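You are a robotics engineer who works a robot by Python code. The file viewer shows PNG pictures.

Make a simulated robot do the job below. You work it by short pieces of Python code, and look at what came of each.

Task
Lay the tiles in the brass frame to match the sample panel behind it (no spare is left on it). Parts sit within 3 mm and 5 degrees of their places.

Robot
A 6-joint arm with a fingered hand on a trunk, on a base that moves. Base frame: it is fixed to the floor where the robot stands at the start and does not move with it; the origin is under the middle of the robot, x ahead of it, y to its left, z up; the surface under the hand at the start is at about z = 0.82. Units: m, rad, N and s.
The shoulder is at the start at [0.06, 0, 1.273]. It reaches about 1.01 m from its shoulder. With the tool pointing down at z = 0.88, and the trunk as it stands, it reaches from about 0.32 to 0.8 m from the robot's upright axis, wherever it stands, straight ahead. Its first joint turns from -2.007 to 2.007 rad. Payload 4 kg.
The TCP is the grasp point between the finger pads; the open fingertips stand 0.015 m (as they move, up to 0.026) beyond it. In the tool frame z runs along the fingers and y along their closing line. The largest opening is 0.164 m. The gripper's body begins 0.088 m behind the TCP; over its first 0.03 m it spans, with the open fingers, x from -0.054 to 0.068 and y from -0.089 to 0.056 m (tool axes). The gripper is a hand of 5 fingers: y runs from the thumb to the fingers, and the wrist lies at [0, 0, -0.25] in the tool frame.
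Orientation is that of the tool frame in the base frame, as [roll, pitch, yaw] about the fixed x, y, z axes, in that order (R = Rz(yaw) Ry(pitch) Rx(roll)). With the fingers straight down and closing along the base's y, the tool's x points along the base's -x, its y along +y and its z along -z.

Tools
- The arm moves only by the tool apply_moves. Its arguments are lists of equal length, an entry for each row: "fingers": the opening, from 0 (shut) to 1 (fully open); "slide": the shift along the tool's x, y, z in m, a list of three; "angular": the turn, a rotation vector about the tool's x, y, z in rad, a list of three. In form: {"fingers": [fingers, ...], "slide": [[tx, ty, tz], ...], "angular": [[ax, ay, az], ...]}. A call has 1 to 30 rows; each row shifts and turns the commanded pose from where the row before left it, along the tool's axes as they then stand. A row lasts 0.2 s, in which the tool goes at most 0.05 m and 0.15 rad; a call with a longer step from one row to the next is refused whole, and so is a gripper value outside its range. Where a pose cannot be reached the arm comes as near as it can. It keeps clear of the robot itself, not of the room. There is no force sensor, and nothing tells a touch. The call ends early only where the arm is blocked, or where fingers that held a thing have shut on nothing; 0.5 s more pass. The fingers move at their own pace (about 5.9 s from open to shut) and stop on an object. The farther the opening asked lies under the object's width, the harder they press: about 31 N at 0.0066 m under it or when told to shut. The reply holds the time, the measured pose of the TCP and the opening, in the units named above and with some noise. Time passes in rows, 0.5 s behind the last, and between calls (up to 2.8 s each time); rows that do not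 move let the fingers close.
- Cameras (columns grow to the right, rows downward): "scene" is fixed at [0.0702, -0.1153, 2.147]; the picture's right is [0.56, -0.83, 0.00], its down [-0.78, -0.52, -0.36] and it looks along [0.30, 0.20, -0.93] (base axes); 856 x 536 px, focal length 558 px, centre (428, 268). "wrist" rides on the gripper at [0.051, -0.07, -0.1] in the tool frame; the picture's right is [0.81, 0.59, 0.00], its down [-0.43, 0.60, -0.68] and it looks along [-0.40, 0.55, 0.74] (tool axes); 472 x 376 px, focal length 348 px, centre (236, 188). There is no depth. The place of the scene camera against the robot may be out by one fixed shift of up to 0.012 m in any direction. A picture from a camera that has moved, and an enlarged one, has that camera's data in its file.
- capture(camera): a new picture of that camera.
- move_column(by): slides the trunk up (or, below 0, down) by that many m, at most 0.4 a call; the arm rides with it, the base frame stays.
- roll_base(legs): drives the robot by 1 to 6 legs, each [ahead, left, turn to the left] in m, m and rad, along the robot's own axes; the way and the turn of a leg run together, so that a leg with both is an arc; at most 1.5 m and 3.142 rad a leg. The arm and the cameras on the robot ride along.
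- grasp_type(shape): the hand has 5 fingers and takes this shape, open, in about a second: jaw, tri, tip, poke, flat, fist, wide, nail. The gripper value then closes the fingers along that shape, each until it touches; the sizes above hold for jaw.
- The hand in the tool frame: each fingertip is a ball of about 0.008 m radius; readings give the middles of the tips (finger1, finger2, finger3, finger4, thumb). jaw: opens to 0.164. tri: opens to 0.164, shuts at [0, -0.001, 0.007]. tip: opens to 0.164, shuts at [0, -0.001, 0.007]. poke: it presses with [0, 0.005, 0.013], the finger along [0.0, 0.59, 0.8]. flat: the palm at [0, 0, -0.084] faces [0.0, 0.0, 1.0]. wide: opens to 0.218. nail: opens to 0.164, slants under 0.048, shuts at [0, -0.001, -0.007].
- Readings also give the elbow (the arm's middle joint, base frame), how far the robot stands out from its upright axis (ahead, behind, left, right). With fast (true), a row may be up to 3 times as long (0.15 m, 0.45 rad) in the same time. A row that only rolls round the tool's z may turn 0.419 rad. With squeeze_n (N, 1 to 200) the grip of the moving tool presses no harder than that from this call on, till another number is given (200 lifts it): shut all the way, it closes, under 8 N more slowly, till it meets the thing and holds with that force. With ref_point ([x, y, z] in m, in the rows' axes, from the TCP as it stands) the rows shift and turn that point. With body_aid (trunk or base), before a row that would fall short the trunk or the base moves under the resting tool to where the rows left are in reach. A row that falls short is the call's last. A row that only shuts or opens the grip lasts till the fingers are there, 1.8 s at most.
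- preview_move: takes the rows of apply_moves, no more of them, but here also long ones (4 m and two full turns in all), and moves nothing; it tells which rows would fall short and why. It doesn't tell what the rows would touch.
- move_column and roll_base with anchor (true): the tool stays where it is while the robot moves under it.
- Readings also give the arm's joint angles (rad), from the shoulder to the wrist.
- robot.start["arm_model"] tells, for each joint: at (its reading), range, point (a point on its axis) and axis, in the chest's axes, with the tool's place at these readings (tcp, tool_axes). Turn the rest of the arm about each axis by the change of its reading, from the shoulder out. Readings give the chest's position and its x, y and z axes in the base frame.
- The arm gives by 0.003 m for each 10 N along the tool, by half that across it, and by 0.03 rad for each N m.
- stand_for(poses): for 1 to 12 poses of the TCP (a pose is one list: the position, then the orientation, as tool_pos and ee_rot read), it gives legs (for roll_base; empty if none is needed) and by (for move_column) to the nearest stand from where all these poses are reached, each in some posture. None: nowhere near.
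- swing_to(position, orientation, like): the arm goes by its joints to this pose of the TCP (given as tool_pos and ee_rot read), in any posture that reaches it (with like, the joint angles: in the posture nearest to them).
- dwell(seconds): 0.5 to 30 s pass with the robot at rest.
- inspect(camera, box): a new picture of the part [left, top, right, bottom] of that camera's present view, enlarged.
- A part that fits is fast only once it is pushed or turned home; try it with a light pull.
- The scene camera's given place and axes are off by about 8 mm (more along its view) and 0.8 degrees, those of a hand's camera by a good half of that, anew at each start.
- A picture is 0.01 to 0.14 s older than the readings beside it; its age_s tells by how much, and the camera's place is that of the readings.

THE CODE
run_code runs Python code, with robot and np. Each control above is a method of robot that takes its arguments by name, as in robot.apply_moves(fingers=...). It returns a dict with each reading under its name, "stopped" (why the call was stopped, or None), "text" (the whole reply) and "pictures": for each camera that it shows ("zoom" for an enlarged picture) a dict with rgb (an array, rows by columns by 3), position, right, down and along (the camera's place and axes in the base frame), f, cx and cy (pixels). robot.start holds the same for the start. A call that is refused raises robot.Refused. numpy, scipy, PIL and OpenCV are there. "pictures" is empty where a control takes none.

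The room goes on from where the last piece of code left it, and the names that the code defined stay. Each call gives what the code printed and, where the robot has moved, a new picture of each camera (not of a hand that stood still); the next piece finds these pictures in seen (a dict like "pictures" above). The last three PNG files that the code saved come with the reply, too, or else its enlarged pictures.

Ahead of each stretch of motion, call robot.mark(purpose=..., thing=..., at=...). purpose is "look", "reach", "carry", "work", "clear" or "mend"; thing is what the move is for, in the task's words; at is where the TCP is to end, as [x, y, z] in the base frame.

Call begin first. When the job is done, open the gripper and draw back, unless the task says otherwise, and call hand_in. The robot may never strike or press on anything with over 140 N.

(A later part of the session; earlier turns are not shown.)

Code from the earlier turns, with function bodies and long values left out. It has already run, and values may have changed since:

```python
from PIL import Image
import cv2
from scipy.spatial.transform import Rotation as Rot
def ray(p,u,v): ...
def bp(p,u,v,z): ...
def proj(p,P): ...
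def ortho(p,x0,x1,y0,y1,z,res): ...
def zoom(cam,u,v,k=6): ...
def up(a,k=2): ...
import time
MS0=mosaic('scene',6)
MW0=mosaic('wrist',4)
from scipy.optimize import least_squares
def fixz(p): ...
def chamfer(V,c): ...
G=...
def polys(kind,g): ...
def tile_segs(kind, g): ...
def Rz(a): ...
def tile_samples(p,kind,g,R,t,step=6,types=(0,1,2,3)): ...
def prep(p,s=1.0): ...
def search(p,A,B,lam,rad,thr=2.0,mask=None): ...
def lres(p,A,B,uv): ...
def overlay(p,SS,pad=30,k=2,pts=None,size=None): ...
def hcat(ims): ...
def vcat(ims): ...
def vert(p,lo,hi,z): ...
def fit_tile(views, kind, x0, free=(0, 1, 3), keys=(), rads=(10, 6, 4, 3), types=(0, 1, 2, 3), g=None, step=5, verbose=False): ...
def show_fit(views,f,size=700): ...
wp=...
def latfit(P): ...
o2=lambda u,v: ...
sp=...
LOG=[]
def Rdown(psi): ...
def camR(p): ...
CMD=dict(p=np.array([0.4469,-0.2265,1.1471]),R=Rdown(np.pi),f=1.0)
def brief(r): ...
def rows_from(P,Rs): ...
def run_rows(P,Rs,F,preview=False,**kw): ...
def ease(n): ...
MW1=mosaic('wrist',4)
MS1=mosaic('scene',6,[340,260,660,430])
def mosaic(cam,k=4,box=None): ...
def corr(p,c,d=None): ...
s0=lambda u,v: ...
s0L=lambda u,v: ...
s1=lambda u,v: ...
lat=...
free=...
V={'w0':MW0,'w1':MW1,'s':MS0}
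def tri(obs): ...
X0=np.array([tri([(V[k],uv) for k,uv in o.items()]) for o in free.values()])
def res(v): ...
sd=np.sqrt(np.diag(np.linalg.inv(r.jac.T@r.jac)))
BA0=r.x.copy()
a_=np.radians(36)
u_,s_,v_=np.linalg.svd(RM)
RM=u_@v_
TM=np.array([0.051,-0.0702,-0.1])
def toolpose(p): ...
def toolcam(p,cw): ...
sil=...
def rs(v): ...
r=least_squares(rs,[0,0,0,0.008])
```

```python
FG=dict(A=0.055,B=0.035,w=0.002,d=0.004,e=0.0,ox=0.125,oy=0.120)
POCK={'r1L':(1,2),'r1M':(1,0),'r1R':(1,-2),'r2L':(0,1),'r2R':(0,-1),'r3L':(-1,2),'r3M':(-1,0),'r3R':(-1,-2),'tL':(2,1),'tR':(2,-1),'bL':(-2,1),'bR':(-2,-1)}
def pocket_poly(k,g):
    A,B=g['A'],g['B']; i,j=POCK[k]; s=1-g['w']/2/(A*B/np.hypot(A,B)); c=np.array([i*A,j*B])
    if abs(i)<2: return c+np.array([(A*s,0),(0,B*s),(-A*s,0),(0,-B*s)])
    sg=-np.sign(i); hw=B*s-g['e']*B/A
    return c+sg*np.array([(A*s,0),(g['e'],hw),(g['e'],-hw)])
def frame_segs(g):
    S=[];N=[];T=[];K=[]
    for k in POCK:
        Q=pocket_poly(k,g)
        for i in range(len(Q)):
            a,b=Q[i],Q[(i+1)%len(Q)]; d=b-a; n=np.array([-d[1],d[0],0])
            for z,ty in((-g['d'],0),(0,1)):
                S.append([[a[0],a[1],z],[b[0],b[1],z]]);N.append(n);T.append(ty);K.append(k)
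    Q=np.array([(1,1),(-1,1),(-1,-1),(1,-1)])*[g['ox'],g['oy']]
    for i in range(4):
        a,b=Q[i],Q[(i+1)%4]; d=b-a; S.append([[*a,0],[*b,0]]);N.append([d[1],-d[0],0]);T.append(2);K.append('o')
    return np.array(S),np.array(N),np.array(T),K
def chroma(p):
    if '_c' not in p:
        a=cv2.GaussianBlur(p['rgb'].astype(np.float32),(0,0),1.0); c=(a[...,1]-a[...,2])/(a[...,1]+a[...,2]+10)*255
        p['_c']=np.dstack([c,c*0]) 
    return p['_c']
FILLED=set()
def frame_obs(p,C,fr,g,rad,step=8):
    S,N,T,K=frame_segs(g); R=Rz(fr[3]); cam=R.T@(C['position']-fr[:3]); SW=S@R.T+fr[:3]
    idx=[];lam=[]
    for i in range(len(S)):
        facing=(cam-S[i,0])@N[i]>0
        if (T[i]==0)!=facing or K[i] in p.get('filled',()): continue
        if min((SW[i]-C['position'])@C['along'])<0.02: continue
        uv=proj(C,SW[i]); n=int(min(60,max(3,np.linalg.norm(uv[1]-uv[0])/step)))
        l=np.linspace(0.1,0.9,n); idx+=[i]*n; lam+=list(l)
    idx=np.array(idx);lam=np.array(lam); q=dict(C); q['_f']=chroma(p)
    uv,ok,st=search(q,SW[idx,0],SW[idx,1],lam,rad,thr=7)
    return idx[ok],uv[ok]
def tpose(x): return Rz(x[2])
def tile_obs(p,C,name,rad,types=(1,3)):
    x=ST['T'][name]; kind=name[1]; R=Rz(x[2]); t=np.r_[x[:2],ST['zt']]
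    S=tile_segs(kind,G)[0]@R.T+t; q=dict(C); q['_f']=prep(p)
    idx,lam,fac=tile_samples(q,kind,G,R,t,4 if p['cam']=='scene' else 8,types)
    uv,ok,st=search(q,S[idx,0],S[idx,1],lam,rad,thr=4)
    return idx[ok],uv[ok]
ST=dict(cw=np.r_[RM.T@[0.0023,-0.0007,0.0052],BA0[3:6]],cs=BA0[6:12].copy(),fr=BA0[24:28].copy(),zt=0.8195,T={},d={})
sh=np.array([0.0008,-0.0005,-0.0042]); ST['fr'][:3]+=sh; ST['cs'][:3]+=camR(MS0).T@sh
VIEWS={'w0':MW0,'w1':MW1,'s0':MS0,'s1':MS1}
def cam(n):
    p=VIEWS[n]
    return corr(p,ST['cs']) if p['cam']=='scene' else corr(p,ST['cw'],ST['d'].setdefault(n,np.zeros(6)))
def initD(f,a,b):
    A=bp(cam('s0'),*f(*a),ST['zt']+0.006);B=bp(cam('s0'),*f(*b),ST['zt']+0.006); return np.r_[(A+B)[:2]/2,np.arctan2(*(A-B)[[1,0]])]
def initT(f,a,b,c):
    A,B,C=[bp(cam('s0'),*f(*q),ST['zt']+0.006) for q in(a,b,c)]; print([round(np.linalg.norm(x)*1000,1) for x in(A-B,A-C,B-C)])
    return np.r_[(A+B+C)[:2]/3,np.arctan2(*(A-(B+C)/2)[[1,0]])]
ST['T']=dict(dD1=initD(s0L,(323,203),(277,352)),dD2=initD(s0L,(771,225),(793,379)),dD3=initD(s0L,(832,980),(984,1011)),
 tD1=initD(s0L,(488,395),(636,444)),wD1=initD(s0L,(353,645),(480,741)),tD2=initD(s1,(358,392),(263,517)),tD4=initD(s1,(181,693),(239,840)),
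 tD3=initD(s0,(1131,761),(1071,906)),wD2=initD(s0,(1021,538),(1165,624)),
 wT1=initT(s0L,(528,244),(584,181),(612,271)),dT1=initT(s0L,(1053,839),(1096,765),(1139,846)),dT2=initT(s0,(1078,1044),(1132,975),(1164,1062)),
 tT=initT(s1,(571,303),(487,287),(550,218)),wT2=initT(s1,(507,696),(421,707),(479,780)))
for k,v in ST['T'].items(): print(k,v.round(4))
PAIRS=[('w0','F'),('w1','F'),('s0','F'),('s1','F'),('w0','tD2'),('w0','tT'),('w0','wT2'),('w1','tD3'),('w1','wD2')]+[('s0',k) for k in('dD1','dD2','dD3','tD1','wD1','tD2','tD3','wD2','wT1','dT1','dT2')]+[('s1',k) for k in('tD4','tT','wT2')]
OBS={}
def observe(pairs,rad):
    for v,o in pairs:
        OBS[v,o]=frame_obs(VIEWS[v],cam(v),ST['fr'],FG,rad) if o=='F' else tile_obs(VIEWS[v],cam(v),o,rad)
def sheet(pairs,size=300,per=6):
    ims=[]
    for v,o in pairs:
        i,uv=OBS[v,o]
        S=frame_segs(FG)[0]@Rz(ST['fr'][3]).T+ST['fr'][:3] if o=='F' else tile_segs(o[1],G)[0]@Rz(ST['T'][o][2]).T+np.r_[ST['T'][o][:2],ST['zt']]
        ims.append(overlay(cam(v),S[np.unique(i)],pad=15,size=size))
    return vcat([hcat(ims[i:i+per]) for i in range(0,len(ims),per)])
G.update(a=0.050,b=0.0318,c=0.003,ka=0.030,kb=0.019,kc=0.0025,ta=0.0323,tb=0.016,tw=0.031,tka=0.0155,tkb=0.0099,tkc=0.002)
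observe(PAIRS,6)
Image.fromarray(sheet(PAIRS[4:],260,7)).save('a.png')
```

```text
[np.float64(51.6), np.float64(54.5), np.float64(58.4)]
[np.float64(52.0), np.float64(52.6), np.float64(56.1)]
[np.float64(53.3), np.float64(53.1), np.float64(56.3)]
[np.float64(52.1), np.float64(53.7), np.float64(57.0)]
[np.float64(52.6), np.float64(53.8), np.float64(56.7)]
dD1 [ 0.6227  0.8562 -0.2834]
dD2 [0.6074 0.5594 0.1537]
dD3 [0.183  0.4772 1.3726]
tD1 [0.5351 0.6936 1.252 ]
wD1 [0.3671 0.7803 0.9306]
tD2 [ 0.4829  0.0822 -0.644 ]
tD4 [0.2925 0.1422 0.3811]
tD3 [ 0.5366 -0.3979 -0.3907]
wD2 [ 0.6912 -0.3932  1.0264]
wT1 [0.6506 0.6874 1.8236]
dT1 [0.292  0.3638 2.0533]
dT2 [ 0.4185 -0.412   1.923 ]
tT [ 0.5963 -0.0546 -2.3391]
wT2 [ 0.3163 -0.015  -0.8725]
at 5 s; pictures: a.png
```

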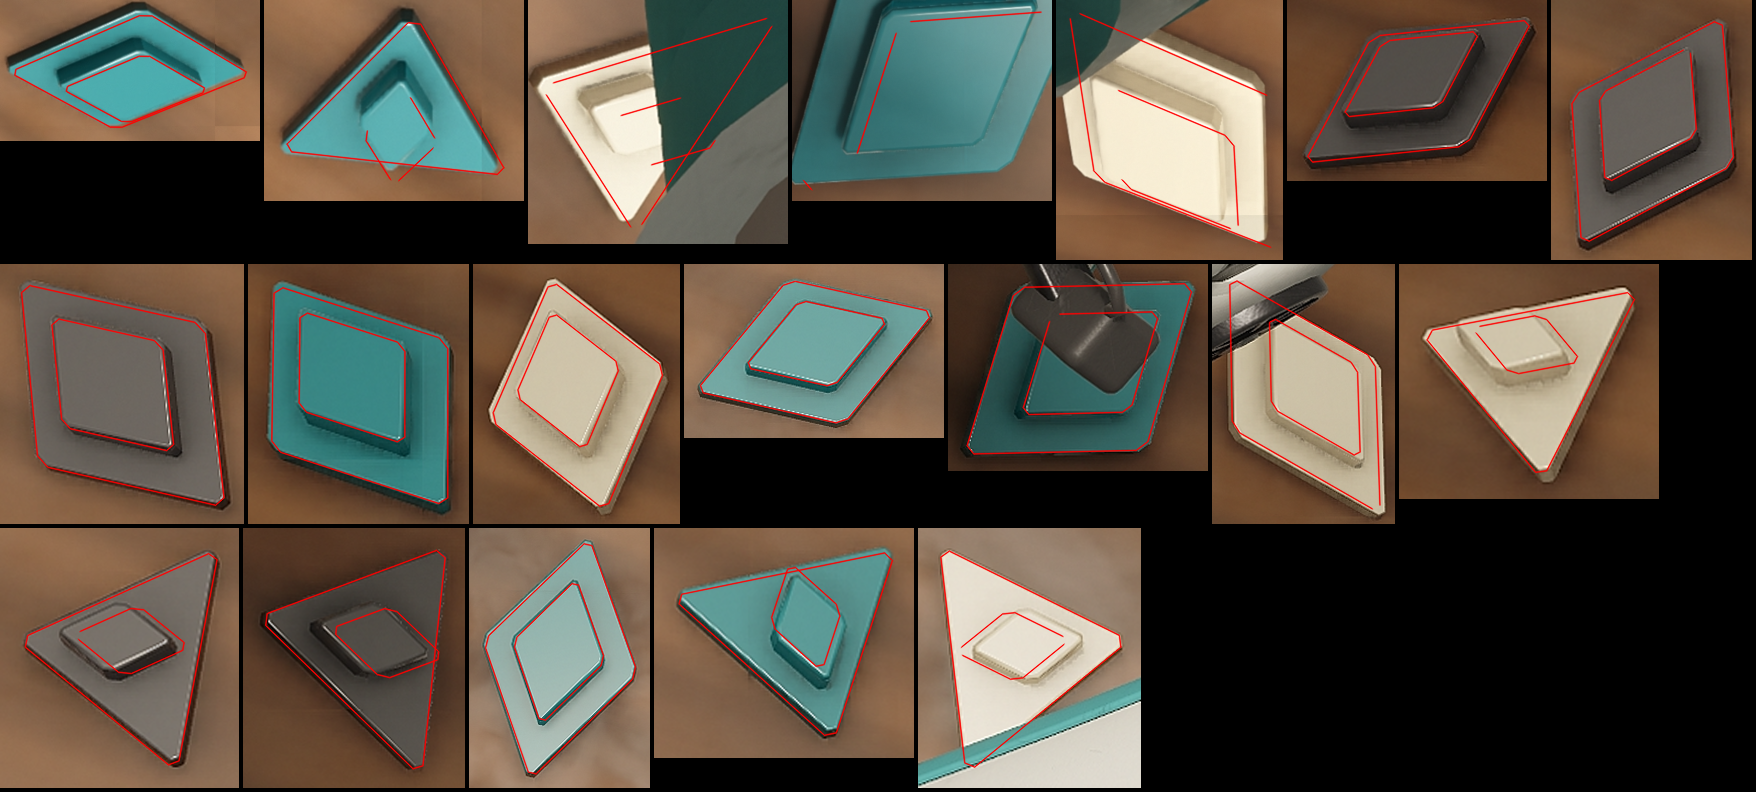

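```python
G.update(ta=0.0283,tb=0.020)
for k,x in ST['T'].items():
    if k[1]=='T': x[:2]+=0.004*np.array([np.cos(x[2]),np.sin(x[2])])
def coarse(q,kind,x,rng=0.005,st=0.0005,yaws=(0,),types=(1,3),sat=10):
    F=prep(q); best=(-1,None); H,W=F.shape[:2]; m=q.get('mask')
    d=np.arange(-rng,rng+1e-9,st); D=np.array([(a,b,0) for a in d for b in d])
    pxs=q['f']/((x[:3]-q['position'])@q['along'])*st; hh=max(1.0,pxs*0.7)
    for dy in yaws:
        R=Rz(x[3]+dy); S=tile_segs(kind,G)[0]@R.T+x[:3]
        idx,lam,fac=tile_samples(q,kind,G,R,x[:3],6,types)
        A,B=S[idx,0],S[idx,1]; e=proj(q,B)-proj(q,A); e/=np.linalg.norm(e,axis=1)[:,None]; n=np.stack([e[:,1],-e[:,0]],1)
        uv=proj(q,(A+(B-A)*lam[:,None])[None]+D[:,None])
        a=(uv+n*hh).astype(np.float32); b=(uv-n*hh).astype(np.float32)
        g=np.linalg.norm(cv2.remap(F,a[...,0],a[...,1],1,borderMode=cv2.BORDER_REPLICATE)-cv2.remap(F,b[...,0],b[...,1],1,borderMode=cv2.BORDER_REPLICATE),axis=2)
        ok=(uv[...,0]>0)&(uv[...,0]<W)&(uv[...,1]>0)&(uv[...,1]<H)
        if m is not None: ok&=~m[np.clip(uv[...,1].astype(int),0,H-1),np.clip(uv[...,0].astype(int),0,W-1)]
        sc=(g/(g+2*sat)*ok).sum(1); j=sc.argmax()
        if sc[j]>best[0]: best=(sc[j],np.r_[x[:3]+D[j],x[3]+dy])
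    return best[1]
def obs_tile(v,o,rng=0.005,yaws=(0,)):
    p=VIEWS[v]; prep(p); q=cam(v); x=ST['T'][o]
    x0=coarse(q,o[1],np.r_[x[:2],ST['zt'],x[2]],rng,yaws=yaws)
    f=fit_tile([q],o[1],x0,free=(0,1,2,3) if p['cam']=='wrist' else (0,1,3),rads=(6,4,3) if p['cam']=='wrist' else (2,2),types=(1,3),step=4 if p['cam']=='scene' else 8)
    i,uv=f['obs'][0]; ok=np.abs(lres(q,f['S'][i,0],f['S'][i,1],uv))<2.5
    OBS[v,o]=(i[ok],uv[ok]); return f
for v,o in PAIRS:
    if o!='F': obs_tile(v,o,0.005 if v[0]=='w' else 0.001)
FREE_X=BA0[30:].reshape(-1,3)+sh
def bundle(gkeys=(),fkeys=(),sig=1.0,verbose=True,pn=(0.0007,0.0008)):
    tn=sorted({o for v,o in OBS if o!='F'}); vn=sorted({v for v,o in OBS if VIEWS[v]['cam']=='wrist'})
    for n in vn: cam(n)
    light={n:{k:p[k] for k in('position','right','down','along','f','cx','cy')} for n,p in VIEWS.items()}
    v0=np.r_[ST['cw'],ST['cs'],ST['fr'],ST['zt'],[G[k] for k in gkeys],[FG[k] for k in fkeys],np.ravel([ST['T'][k] for k in tn]),np.ravel([ST['d'][k] for k in vn])]
    def unpack(v):
        i=17; g=dict(G); g.update(zip(gkeys,v[i:])); i+=len(gkeys); fg=dict(FG); fg.update(zip(fkeys,v[i:])); i+=len(fkeys)
        T=dict(zip(tn,v[i:i+3*len(tn)].reshape(-1,3))); i+=3*len(tn); d=dict(zip(vn,v[i:].reshape(-1,6)))
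        return v[:6],v[6:12],v[12:16],v[16],g,fg,T,d
    def res(v,split=False):
        cw,cs,fr,zt,g,fg,T,d=unpack(v)
        C={n:(corr(p,cs) if VIEWS[n]['cam']=='scene' else corr(p,cw,d.get(n))) for n,p in light.items()}
        SS={k:tile_segs(k,g)[0] for k in 'DT'}; SF=frame_segs(fg)[0]@Rz(fr[3]).T+fr[:3]; out=[];raw={}
        for (vv,o),(i,uv) in OBS.items():
            if len(i)<5: continue
            S=SF if o=='F' else SS[o[1]]@Rz(T[o][2]).T+np.r_[T[o][:2],zt]
            e=lres(C[vv],S[i,0],S[i,1],uv); raw[vv,o]=e
            out.append(np.sign(e)*np.sqrt(np.log1p((e/sig)**2))*min(1,np.sqrt((120 if o=='F' else 30)/len(i))))
        for o in free.values():
            ob=[(C['s0' if c=='s' else c],uv) for c,uv in o.items()]; X=tri(ob)
            for c,uv in ob: out.append((proj(c,X)-uv)/2)
        out+=[cw/np.r_[[.004]*3,[.007]*3],cs/np.r_[.012,.012,.018,[.014]*3]]+[d[k]/np.repeat(pn,3) for k in vn]
        out.append((RM@cw[:3]-TIPC(cw))/0.001)
        return raw if split else np.concatenate(out)
    r=least_squares(res,v0,x_scale=1e-3,max_nfev=25)
    cw,cs,fr,zt,g,fg,T,d=unpack(r.x.copy()); ST.update(cw=cw,cs=cs,fr=fr,zt=zt); ST['T'].update(T); ST['d'].update(d); G.update(g); FG.update(fg)
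    sd=np.sqrt(np.diag(np.linalg.pinv(r.jac.T@r.jac)))
    if verbose:
        print('cw',(cw*1e3).round(2),(sd[:6]*1e3).round(2),'tool',(RM@cw[:3]*1e3).round(2));print('cs',(cs*1e3).round(2));print('fr,zt',(r.x[12:17]*1e3).round(2),(sd[12:17]*1e3).round(2))
        print({k:round(float(G[k])*1e3,2) for k in gkeys},{k:round(float(FG[k])*1e3,2) for k in fkeys})
        print({f'{a}/{b}':(len(e),round(float(np.median(abs(e))),2)) for (a,b),e in res(r.x,True).items()})
        for k in vn: print(k,(d[k]*1e3).round(2))
def tipfit(rot):
    def rs(v):
        out=[]
        for p,c,pts in sil:
            C=toolcam(p,np.r_[v[:3],rot])
            for uv in pts:
                d=ray(C,*uv);d/=np.linalg.norm(d); out.append(np.linalg.norm(np.cross(np.array(c)-[0,0,0.001]-C['position'],d))-0.009)
        return np.array(out)*1000
    return RM@least_squares(rs,[0,0,0]).x
t0_=tipfit(np.zeros(3)); J_=np.stack([(tipfit(np.eye(3)[i]*0.005)-t0_)/0.005 for i in range(3)],1)
TIPC=lambda cw:t0_+J_@cw[3:]
t=time.time(); bundle(verbose=False,fkeys=('d','ox','oy'))
observe(PAIRS[:4],4)
bundle(('a','b','ka','kb','ta','tb','tw','tka','tkb','h','th'),('A','B','w','d','e','ox','oy')); print(time.time()-t)
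Image.fromarray(sheet(PAIRS[4:],260,7)).save('a.png'); Image.fromarray(sheet(PAIRS[:3],620,3)).save('b.png')
```

```text
cw [ 0.14 -4.09  1.38  0.62  8.01  5.59] [0.96 0.97 0.96 1.12 3.05 3.09] tool [ 1.33 -1.6   3.78]
cs [ -1.66 -15.09  -9.39  14.01   3.61  -5.21]
fr,zt [ 420.05 -197.55  835.24  244.54  818.79] [1.22 1.41 1.98 4.16 2.02]
{'a': 50.32, 'b': 32.3, 'ka': 29.56, 'kb': 19.07, 'ta': 27.94, 'tb': 20.19, 'tw': 30.83, 'tka': 15.3, 'tkb': 9.92, 'h': 15.9, 'th': 15.53} {'A': 55.12, 'B': 35.12, 'w': 2.71, 'd': 4.37, 'e': 1.23, 'ox': 124.81, 'oy': 120.1}
{'w0/F': (640, 0.3), 'w1/F': (390, 0.23), 's0/F': (620, 0.33), 's1/F': (191, 0.36), 'w0/tD2': (95, 0.43), 'w0/tT': (68, 0.23), 'w0/wT2': (53, 0.38), 'w1/tD3': (166, 0.83), 'w1/wD2': (133, 0.72), 's0/dD1': (165, 0.3), 's0/dD2': (176, 0.27), 's0/dD3': (199, 0.71), 's0/tD1': (157, 0.22), 's0/wD1': (158, 0.23), 's0/tD2': (205, 0.42), 's0/tD3': (184, 0.57), 's0/wD2': (203, 0.39), 's0/wT1': (99, 0.18), 's0/dT1': (132, 0.35), 's0/dT2': (152, 0.38), 's1/tD4': (215, 0.56), 's1/tT': (128, 0.35), 's1/wT2': (142, 0.2)}
w0 [ 0.35 -0.65  0.68 -0.53 -0.17 -0.5 ]
w1 [-0.38  0.62 -0.71  0.67  0.02  0.53]
15.865294933319092
at 5 s; pictures: a.png, b.png
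```

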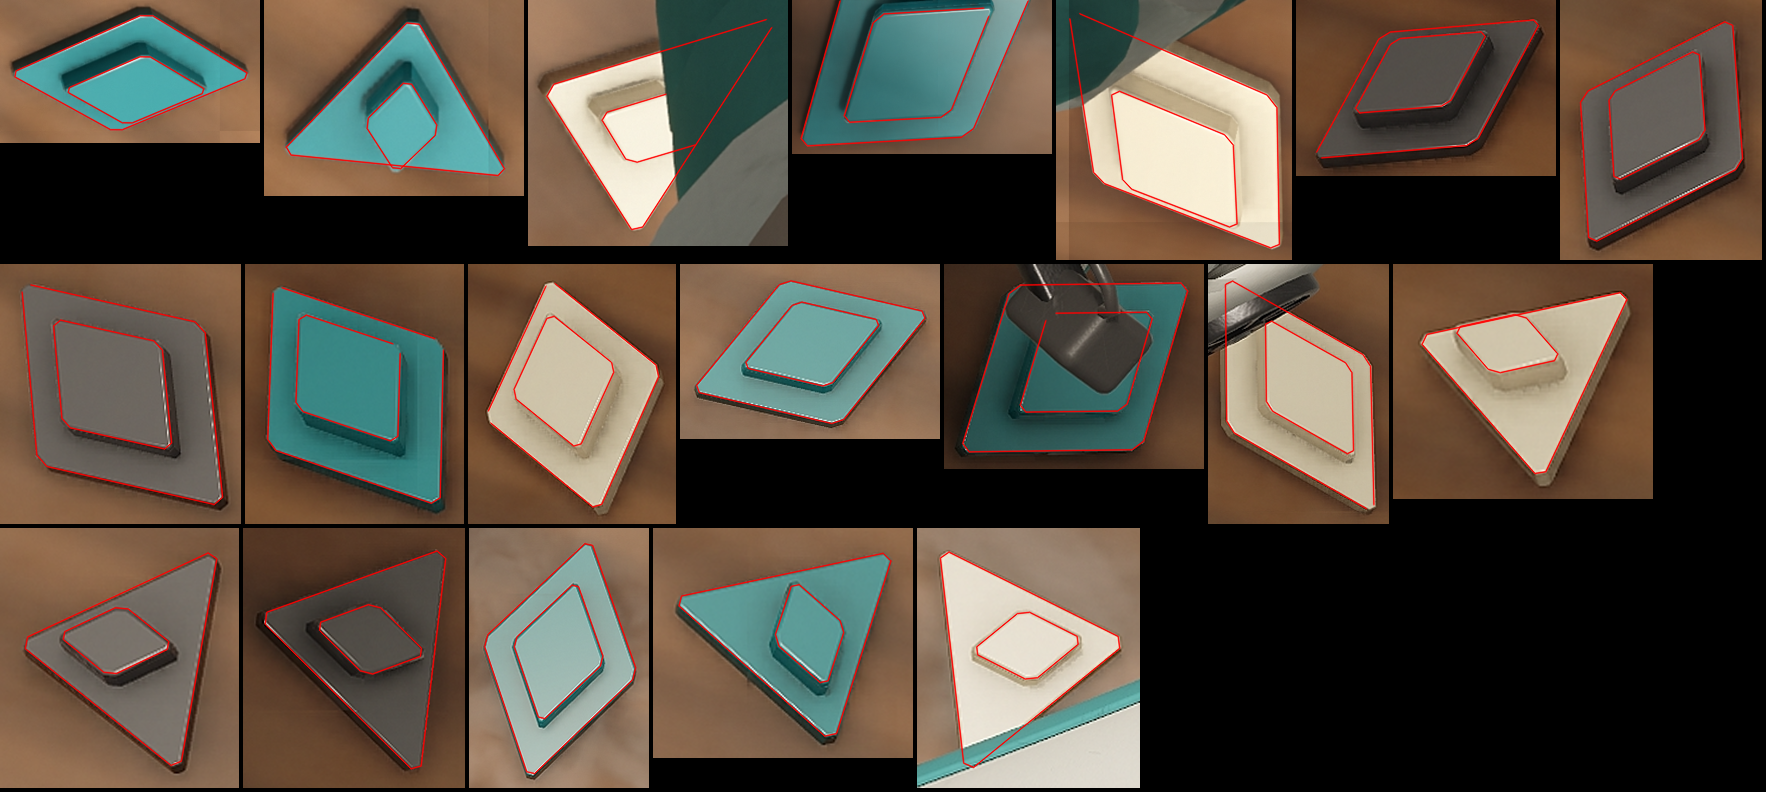

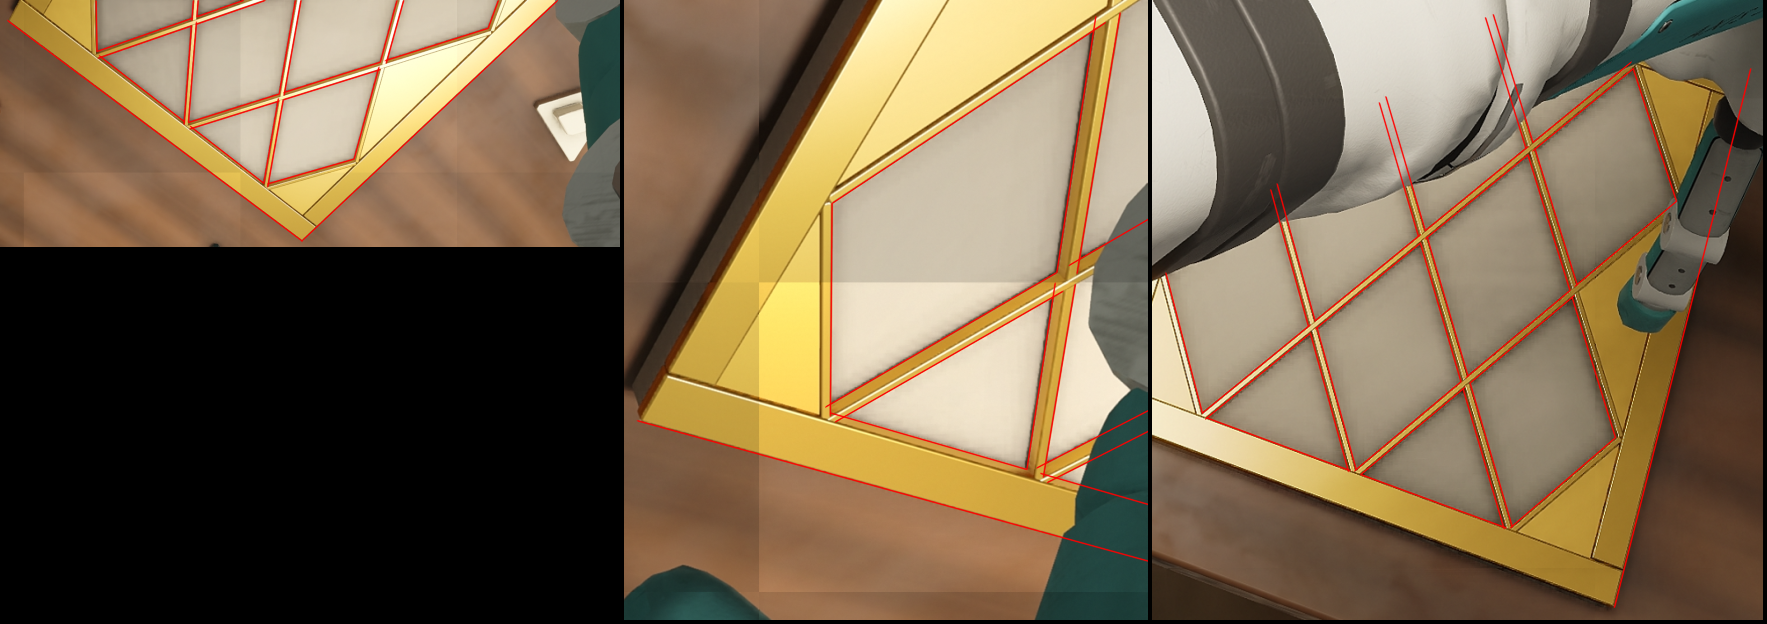

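```python
def wrap(a): return (a+np.pi)%(2*np.pi)-np.pi
def goto(p1,psi1=None,f1=None,n=None,preview=False,**kw):
    p0=CMD['p'].copy(); p1=np.array(p1,float); psi0=CMD['psi']; psi1=psi0 if psi1 is None else psi1; f0=CMD['f']; f1=f0 if f1 is None else f1
    if n is None: n=int(max(2,np.ceil(np.linalg.norm(p1-p0)/0.022),np.ceil(abs(psi1-psi0)/0.09)))
    s=ease(n); r=run_rows([p0+(p1-p0)*a for a in s],[Rdown(psi0+(psi1-psi0)*a) for a in s],[f1]*n,preview=preview,**kw)
    if not preview: CMD['psi']=psi1; brief(r)
    return r
def look(name,box=None,k=4):
    p=mosaic('wrist',k,box); p['filled']=set(FILLED); VIEWS[name]=p
    R,t=toolpose(p); print(name,'cam-derived tcp',t.round(4),'minus cmd',((t-CMD['p'])*1e3).round(1),(Rot.from_matrix(R@CMD['R'].T).as_rotvec()*1e3).round(1)); return p
x=ST['T']['tD3']; print(x)
goto([x[0],x[1],0.864],np.pi+x[2],0.32,n=8)
look('w2')
f=obs_tile('w2','tD3'); print(f['x'],f['med'])
f=obs_tile('w2','wD2'); print(f['x'],f['med'])
bundle(('a','b','ka','kb','h'),('A','B','w','d','e','ox','oy')); print(ST['T']['tD3'])
Image.fromarray(sheet([('w2','tD3'),('w2','wD2')],800)).save('a.png')
```

```text
[ 0.53425818 -0.40081332 -0.39440587]
{'stopped': None, 'clock': 7.3, 'tool_pos': [0.5342, -0.401, 0.8645], 'ee_rot': [3.142, 0.0, 2.751], 'opening': 0.0516, 'joint angles': [0.703, 1.087, 0.0, 1.363, 0.0, 0.689, -1.883], 'chest position': [0.0025, -0.0022, 1.2732]}
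tips [[113.4, -37.9, -11.0], [20.3, 26.2, 7.1], [-20.0, 27.2, 7.1], [-113.0, -36.9, -10.4], [0.4, -34.6, 6.2]] cmd [ 0.5343 -0.4008  0.864 ]
w2 cam-derived tcp [ 0.5328 -0.401   0.8659] minus cmd [-1.4 -0.2  1.9] [-0.3  0.   3.1]
[ 0.53424318 -0.40117016  0.81980943 -0.39251647  0.          0.        ] 0.4645152831751246
[ 0.68435897 -0.39896174  0.82129371  1.0235048   0.          0.        ] 0.4132339416669031
cw [ 0.09 -4.19  1.28  0.68  8.55  5.6 ] [0.93 0.95 0.94 0.91 2.87 2.86] tool [ 1.38 -1.74  3.78]
cs [ -1.09 -15.13  -9.19  13.96   3.54  -4.59]
fr,zt [ 419.94 -197.81  835.79  244.1   819.34] [1.18 1.05 1.17 3.88 1.16]
{'a': 50.41, 'b': 32.23, 'ka': 29.48, 'kb': 19.11, 'h': 16.02} {'A': 55.09, 'B': 35.1, 'w': 2.71, 'd': 4.37, 'e': 1.24, 'ox': 124.73, 'oy': 120.01}
{'w0/F': (640, 0.3), 'w1/F': (390, 0.23), 's0/F': (620, 0.31), 's1/F': (191, 0.37), 'w0/tD2': (95, 0.46), 'w0/tT': (68, 0.2), 'w0/wT2': (53, 0.36), 'w1/tD3': (166, 0.58), 'w1/wD2': (133, 0.73), 's0/dD1': (165, 0.28), 's0/dD2': (176, 0.3), 's0/dD3': (199, 0.71), 's0/tD1': (157, 0.23), 's0/wD1': (158, 0.28), 's0/tD2': (205, 0.44), 's0/tD3': (184, 0.56), 's0/wD2': (203, 0.52), 's0/wT1': (99, 0.16), 's0/dT1': (132, 0.35), 's0/dT2': (152, 0.4), 's1/tD4': (215, 0.51), 's1/tT': (128, 0.37), 's1/wT2': (142, 0.18), 'w2/tD3': (270, 0.33), 'w2/wD2': (127, 0.6)}
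w0 [ 0.45 -0.82  0.88 -0.42 -0.22 -1.1 ]
w1 [-0.42  0.57 -0.43  0.64 -0.06 -0.15]
w2 [-0.06  0.23 -0.48 -0.05  0.18  1.29]
[ 0.53393242 -0.40094027 -0.39236897]
at 7 s; pictures: scene, wrist, a.png
```

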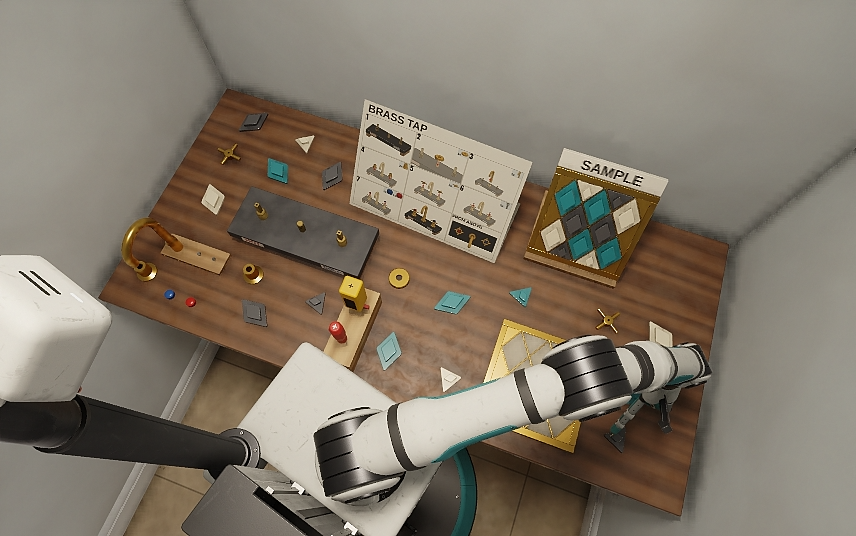

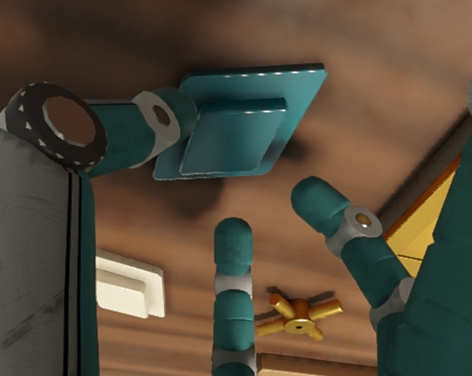

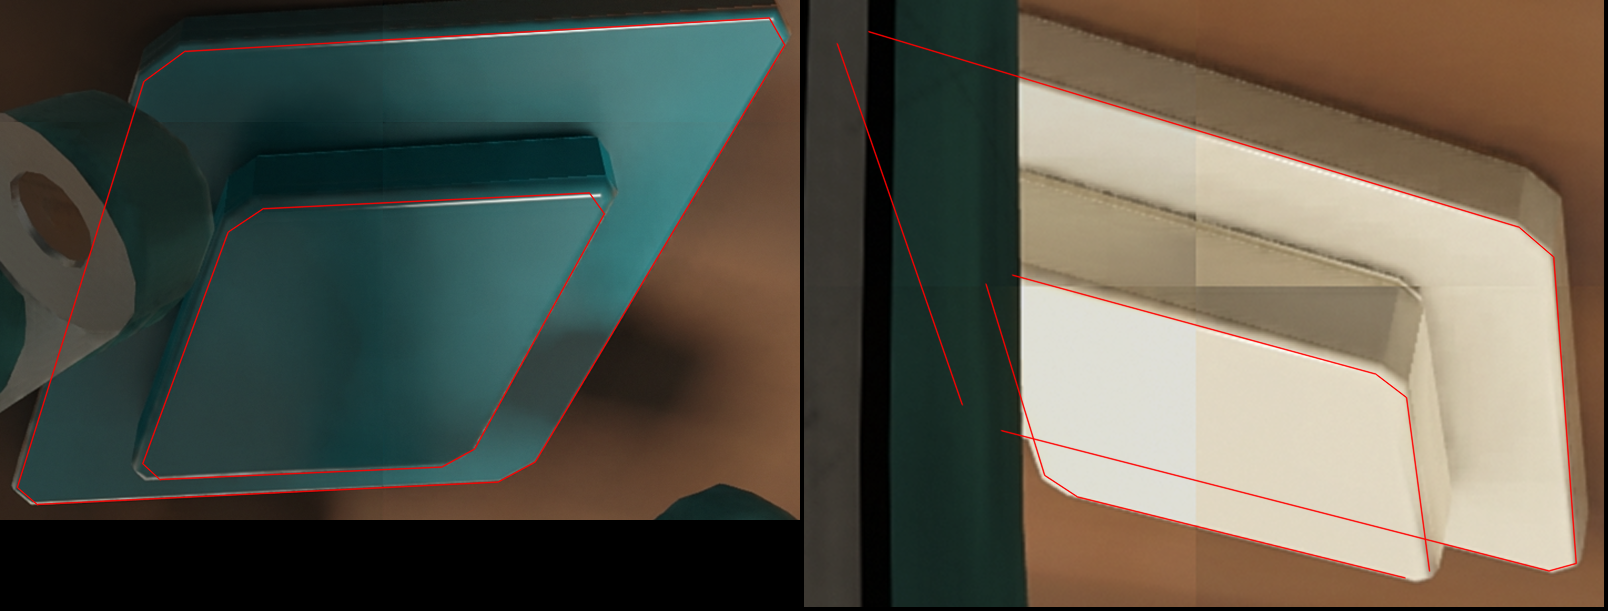

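```python
def tcam(n):
    # wrist picture as a camera in the hand frame H: origin TCP, x = tool x, z up
    p=VIEWS[n]; prep(p); q=toolcam(p,ST['cw']); M=np.diag([1.,-1,-1])
    for k in('position','right','down','along'): q[k]=M@q[k]
    return q
f=fit_tile([tcam('w2')],'D',[-0.001,0,-0.046,0],free=(0,1,2,3),types=(1,3),rads=(12,8,5,3),step=8); print(f['x']*1e3,f['med'])
d=Rz(CMD['psi'])@f['x'][:3]
goto(CMD['p']+d+[0,0,0.0217],n=4)
r=goto(CMD['p'],f1=0.0,n=1,squeeze_n=8); print(r['text'])
```

```text
[ -1.27082877   0.34706518 -45.27144821  -8.57252584   0.           0.        ] 1.0334246714248203
{'stopped': None, 'clock': 8.3, 'tool_pos': [0.5344, -0.4031, 0.84], 'ee_rot': [-3.141, -0.001, 2.748], 'opening': 0.0516, 'joint angles': [0.703, 1.145, 0.0, 1.321, 0.0, 0.672, -1.883], 'chest position': [0.0025, -0.0022, 1.2732]}
tips [[113.4, -37.9, -11.0], [20.3, 26.2, 7.1], [-20.0, 27.2, 7.1], [-113.0, -36.9, -10.4], [0.4, -34.6, 6.2]] cmd [ 0.5353 -0.4016  0.8404]
{'stopped': None, 'clock': 9.8, 'tool_pos': [0.534, -0.4016, 0.8421], 'ee_rot': [-3.139, 0.0, 2.749], 'opening': 0.0392, 'joint angles': [0.703, 1.143, 0.0, 1.321, -0.002, 0.675, -1.881], 'chest position': [0.0022, -0.002, 1.2732]}
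tips [[104.0, -33.8, -3.7], [17.0, 25.0, 6.5], [-15.6, 22.0, 6.2], [-104.0, -33.6, -3.8], [-0.5, -28.6, 7.2]] cmd [ 0.5353 -0.4016  0.8404]
clock: 9.8
tool_pos: [0.534, -0.4016, 0.8421]
ee_rot: [-3.139, 0.0, 2.749]
opening: 0.0392
shape: tri
fingertips: [[0.104, -0.0338, -0.0037], [0.017, 0.025, 0.0065], [-0.0156, 0.022, 0.0062], [-0.104, -0.0336, -0.0038], [-0.0005, -0.0286, 0.0072]]
joint angles: [0.703, 1.143, 0.0, 1.321, -0.002, 0.675, -1.881]
elbow: [0.3156, -0.2161, 1.386]
joints allow a turn about the tool's z of: [4.887, -1.047]
trunk travel left (down, up): [-0.801, 0.189]
robot x, y, heading: [-0.0033, 0.0011, 0.0]
stands out: [0.632, 0.308, 0.308, 0.487]
chest position: [0.0022, -0.002, 1.2732]
chest axes: [[1.0, 0.0, -0.0014], [0.0, 1.0, 0.0007], [0.0014, -0.0007, 1.0]]
at 10 s; pictures: scene, wrist
```

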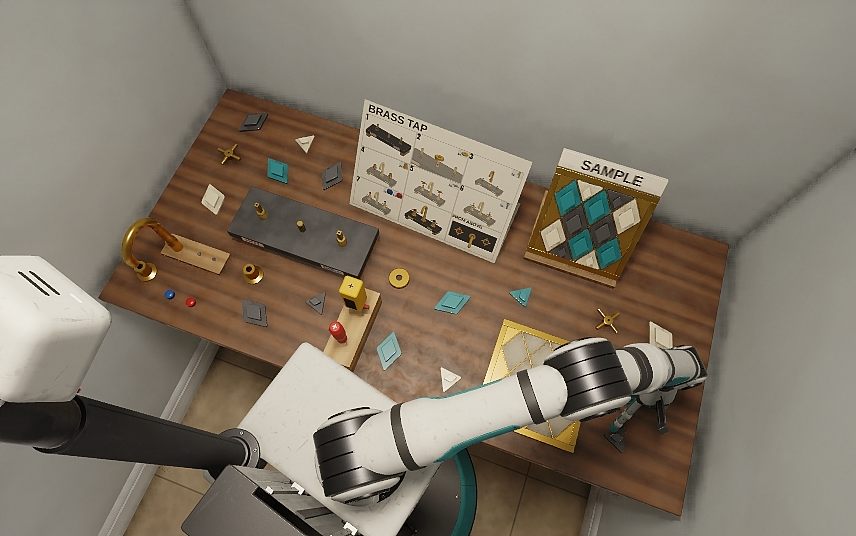

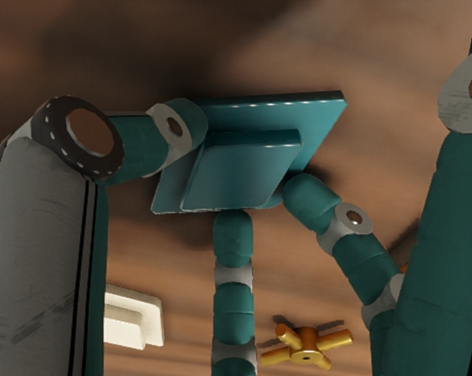

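```python
look('w3',[118,60,400,282])
q=tcam('w3')
f=fit_tile([q],'D',coarse(q,'D',np.array([0,0,-0.022,0])),free=(0,1,2,3),types=(1,3),rads=(8,5,3),step=8); print(f['x']*1e3,f['med'])
def drawtips(q,tips,im,r=0.009):
    for t in tips:
        c=np.array(t)*[1,-1,-1]; d=c-q['position']; d/=np.linalg.norm(d); a=np.cross(d,[0,0,1]); a/=np.linalg.norm(a); b=np.cross(d,a)
        th=np.linspace(0,2*np.pi,40)[:,None]; cv2.polylines(im,[proj(q,c+r*(np.cos(th)*a+np.sin(th)*b)).astype(np.int32)],True,(255,255,0),1,cv2.LINE_AA)
im=q['rgb'].copy(); tp=LOG[-1][1]['fingertips']; drawtips(q,[tp[1],tp[2],tp[4]],im,0.008)
Image.fromarray(up(np.clip(im[300:1100,500:1500]*1.5,0,255).astype(np.uint8),1.4)).save('a.png')
```

```text
w3 cam-derived tcp [ 0.5344 -0.4005  0.842 ] minus cmd [-0.9  1.1  1.6] [-1.7  1.8  3.5]
[  0.37214259  -1.94580533 -22.46154998  -7.7538404    0.           0.        ] 0.8739249300889753
at 10 s; pictures: a.png
```

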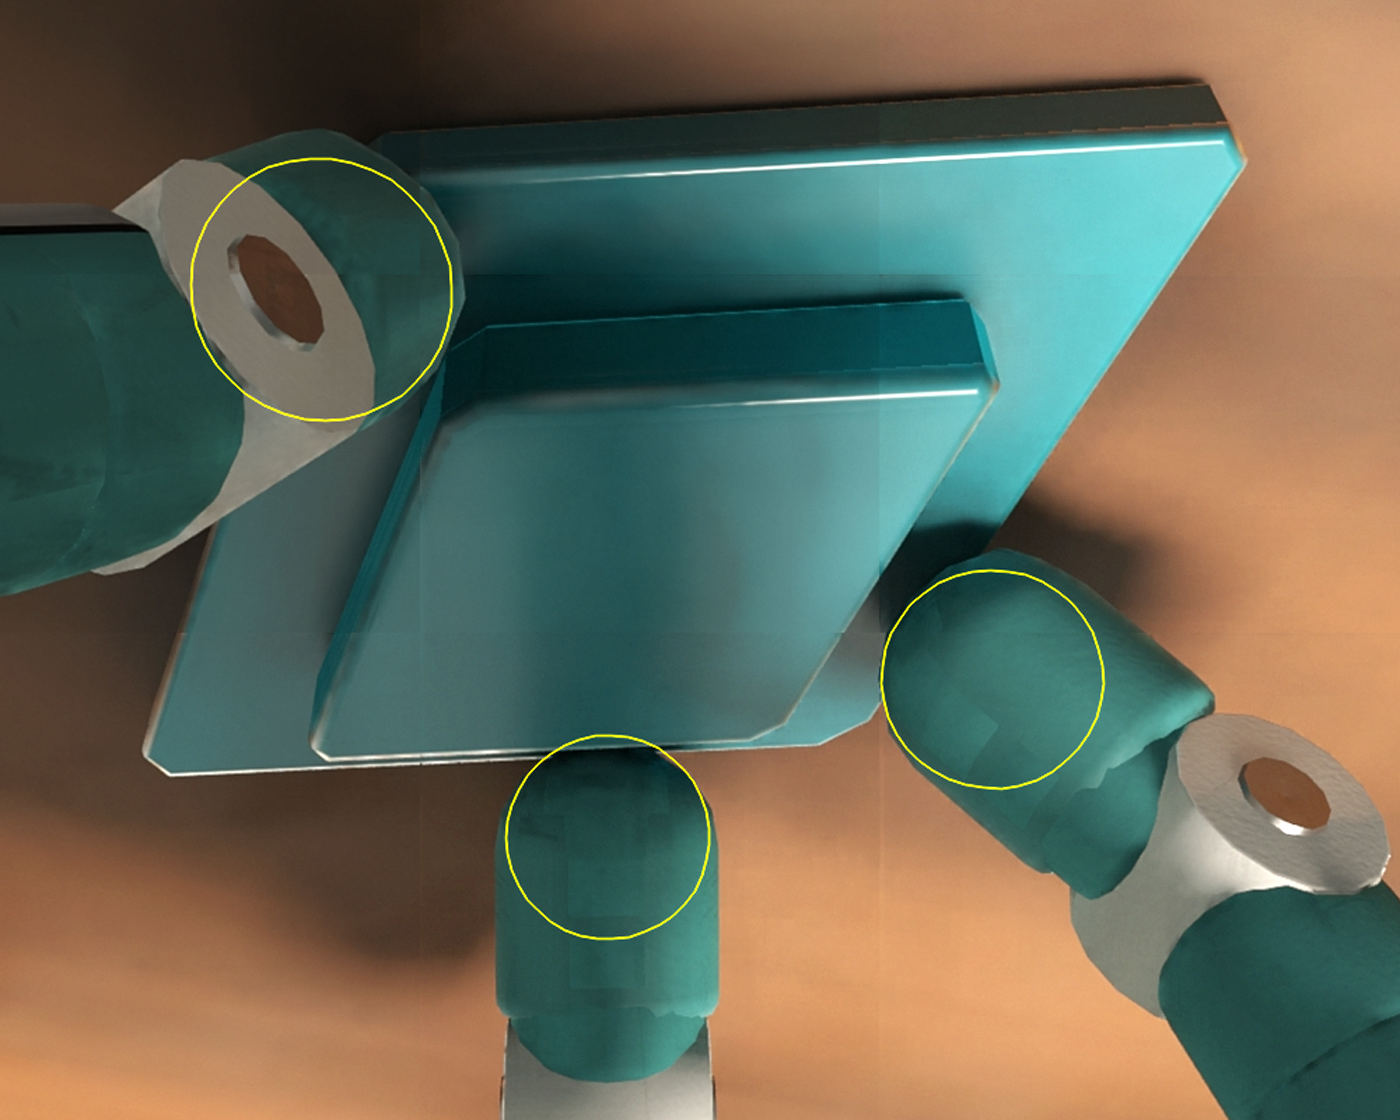

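```python
p=CMD['p']+[0,0,0.0015]
r=run_rows([p]*4,[CMD['R']]*4,[0]*4); brief(r)
def held(name,kind,x0=(0,0,-0.023,0),show=True,free=(0,1,2,3)):
    q=tcam(name)
    f=fit_tile([q],kind,coarse(q,kind,np.array(x0,float),yaws=(-0.06,-0.03,0,0.03,0.06)),free=free,types=(1,3),rads=(10,8,5,3),step=8); print('tile in hand',(f['x']*1e3).round(1),round(f['med'],2),f['n'])
    if show:
        im=np.clip(q['rgb']*1.3,0,255).astype(np.uint8); tp=LOG[-1][1]['fingertips']; drawtips(q,[tp[1],tp[2],tp[4]],im,0.008)
        for s in proj(q,f['S'][np.unique(f['obs'][0][0])]): cv2.line(im,tuple(np.round(s[0]).astype(int)),tuple(np.round(s[1]).astype(int)),(255,0,0),1,cv2.LINE_AA)
        Image.fromarray(im[200:1050,480:1560]).save('a.png')
    return f
look('w4',[118,60,354,248]); f=held('w4','D')
```

```text
{'stopped': None, 'clock': 10.8, 'tool_pos': [0.5336, -0.4019, 0.8422], 'ee_rot': [-3.14, -0.001, 2.749], 'opening': 0.0392, 'joint angles': [0.705, 1.141, 0.0, 1.323, 0.0, 0.675, -1.883], 'chest position': [0.0025, -0.0021, 1.2732]}
tips [[99.1, -31.7, -0.8], [17.0, 25.0, 6.5], [-17.0, 23.1, 7.3], [-100.1, -32.3, 0.7], [-0.5, -28.6, 7.2]] cmd [ 0.5353 -0.4016  0.8419]
w4 cam-derived tcp [ 0.534  -0.4009  0.8421] minus cmd [-1.3  0.7  0.1] [-0.6  1.4  3.3]
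tile in hand [  0.2  -2.1 -22.6 -12.    0.    0. ] 0.83 343
at 11 s; pictures: scene, wrist, a.png
```

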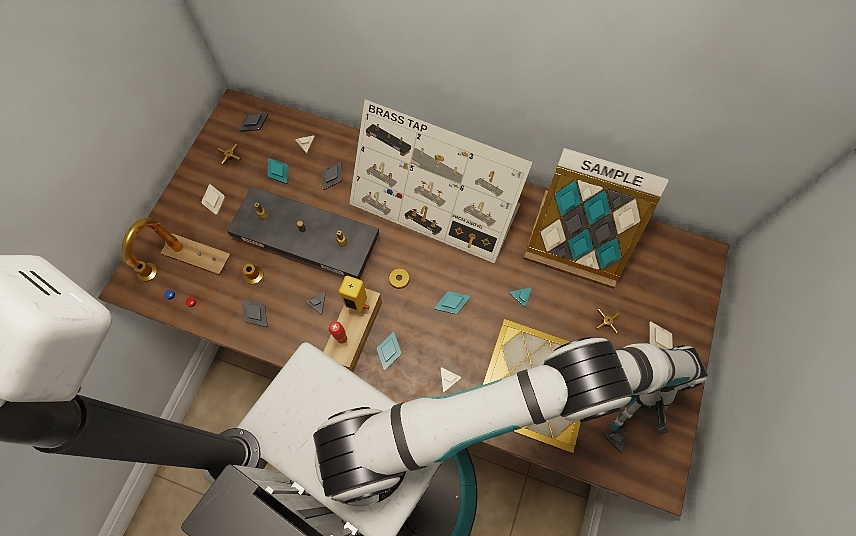

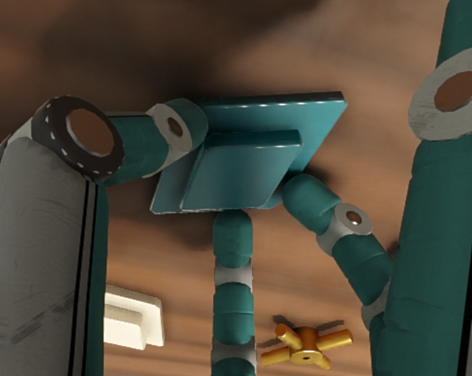

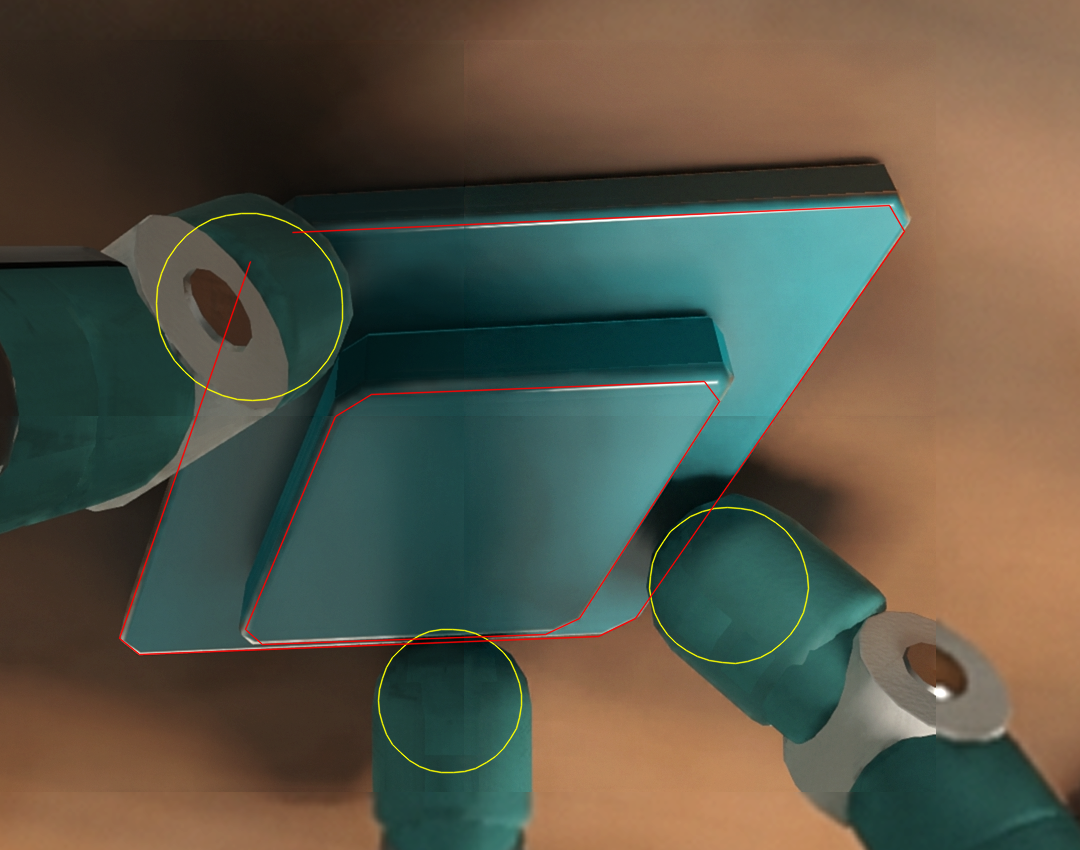

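```python
p=CMD['p']+[0,0,0.0013]
r=run_rows([p]*2,[CMD['R']]*2,[0]*2); brief(r)
look('w5',[118,60,354,248]); f=held('w5','D')
```

```text
{'stopped': None, 'clock': 11.3, 'tool_pos': [0.5338, -0.4018, 0.8426], 'ee_rot': [3.141, 0.0, 2.749], 'opening': 0.0392, 'joint angles': [0.705, 1.141, 0.0, 1.325, 0.0, 0.675, -1.883], 'chest position': [0.0026, -0.0022, 1.2732]}
tips [[99.1, -31.7, -0.8], [17.0, 25.0, 6.5], [-17.0, 23.1, 7.3], [-100.1, -32.3, 0.7], [-0.5, -28.6, 7.2]] cmd [ 0.5353 -0.4016  0.8432]
w5 cam-derived tcp [ 0.5341 -0.4008  0.8425] minus cmd [-1.2  0.8 -0.7] [-0.4  1.1  3.1]
tile in hand [  0.2  -2.  -22.4  -8.3   0.    0. ] 0.75 349
at 11 s; pictures: scene, wrist, a.png
```

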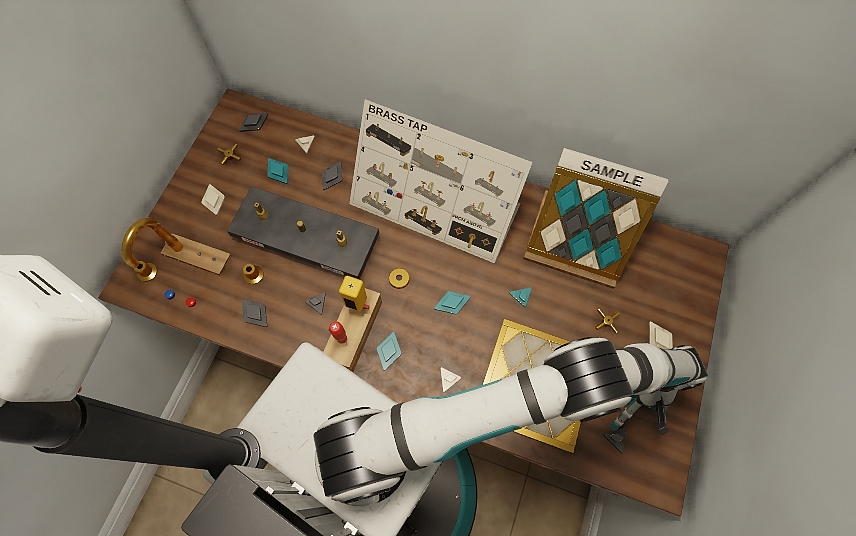

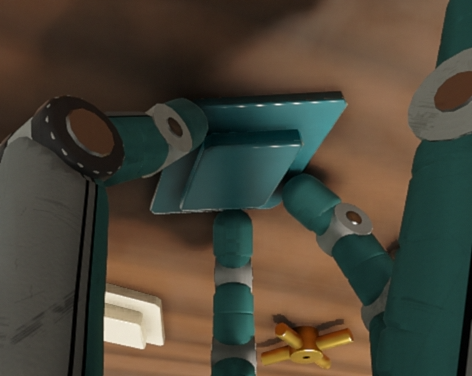

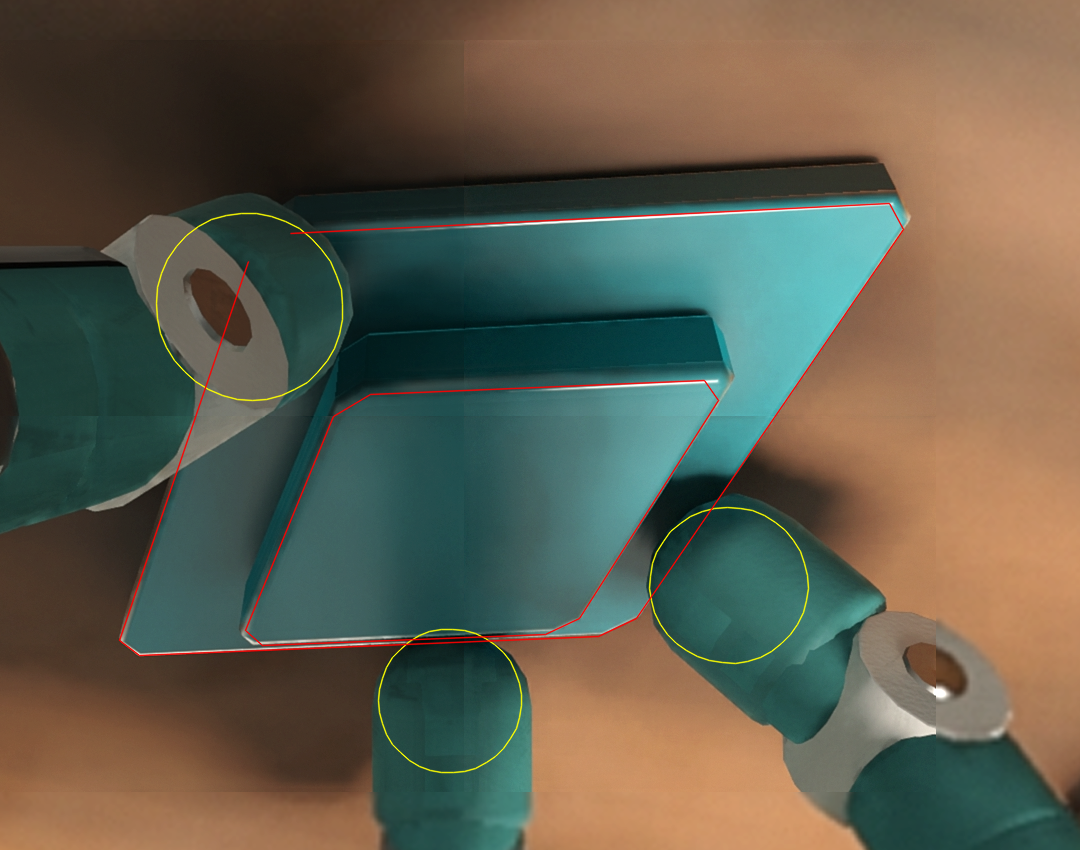

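```python
p=CMD['p']+[0,0,0.0017]+Rz(CMD['psi'])@[0,-0.001,0]
robot.mark(purpose='mend',thing='teal diamond tile',at=p.tolist())
r=run_rows([CMD['p'],p,p,p],[CMD['R']]*4,[0.275,0.275,0.275,0.0]); brief(r)
look('w6',[118,60,354,248]); f=held('w6','D')
```

```text
{'stopped': None, 'clock': 13.9, 'tool_pos': [0.5359, -0.4031, 0.8437], 'ee_rot': [3.141, 0.001, 2.751], 'opening': 0.0316, 'joint angles': [0.703, 1.136, 0.0, 1.325, 0.0, 0.677, -1.881], 'chest position': [0.0025, -0.0022, 1.2732]}
tips [[105.3, -33.3, -5.1], [15.0, 18.6, 7.0], [-11.4, 16.5, 6.5], [-104.8, -34.2, -3.3], [-0.3, -24.7, 6.6]] cmd [ 0.5357 -0.4007  0.8449]
w6 cam-derived tcp [ 0.5347 -0.4004  0.8457] minus cmd [-1.   0.3  0.7] [ 0.3 -0.9  1.9]
tile in hand [  0.8  -1.4 -25.4  -8.8   0.    0. ] 0.89 297
at 14 s; pictures: scene, wrist, a.png
```

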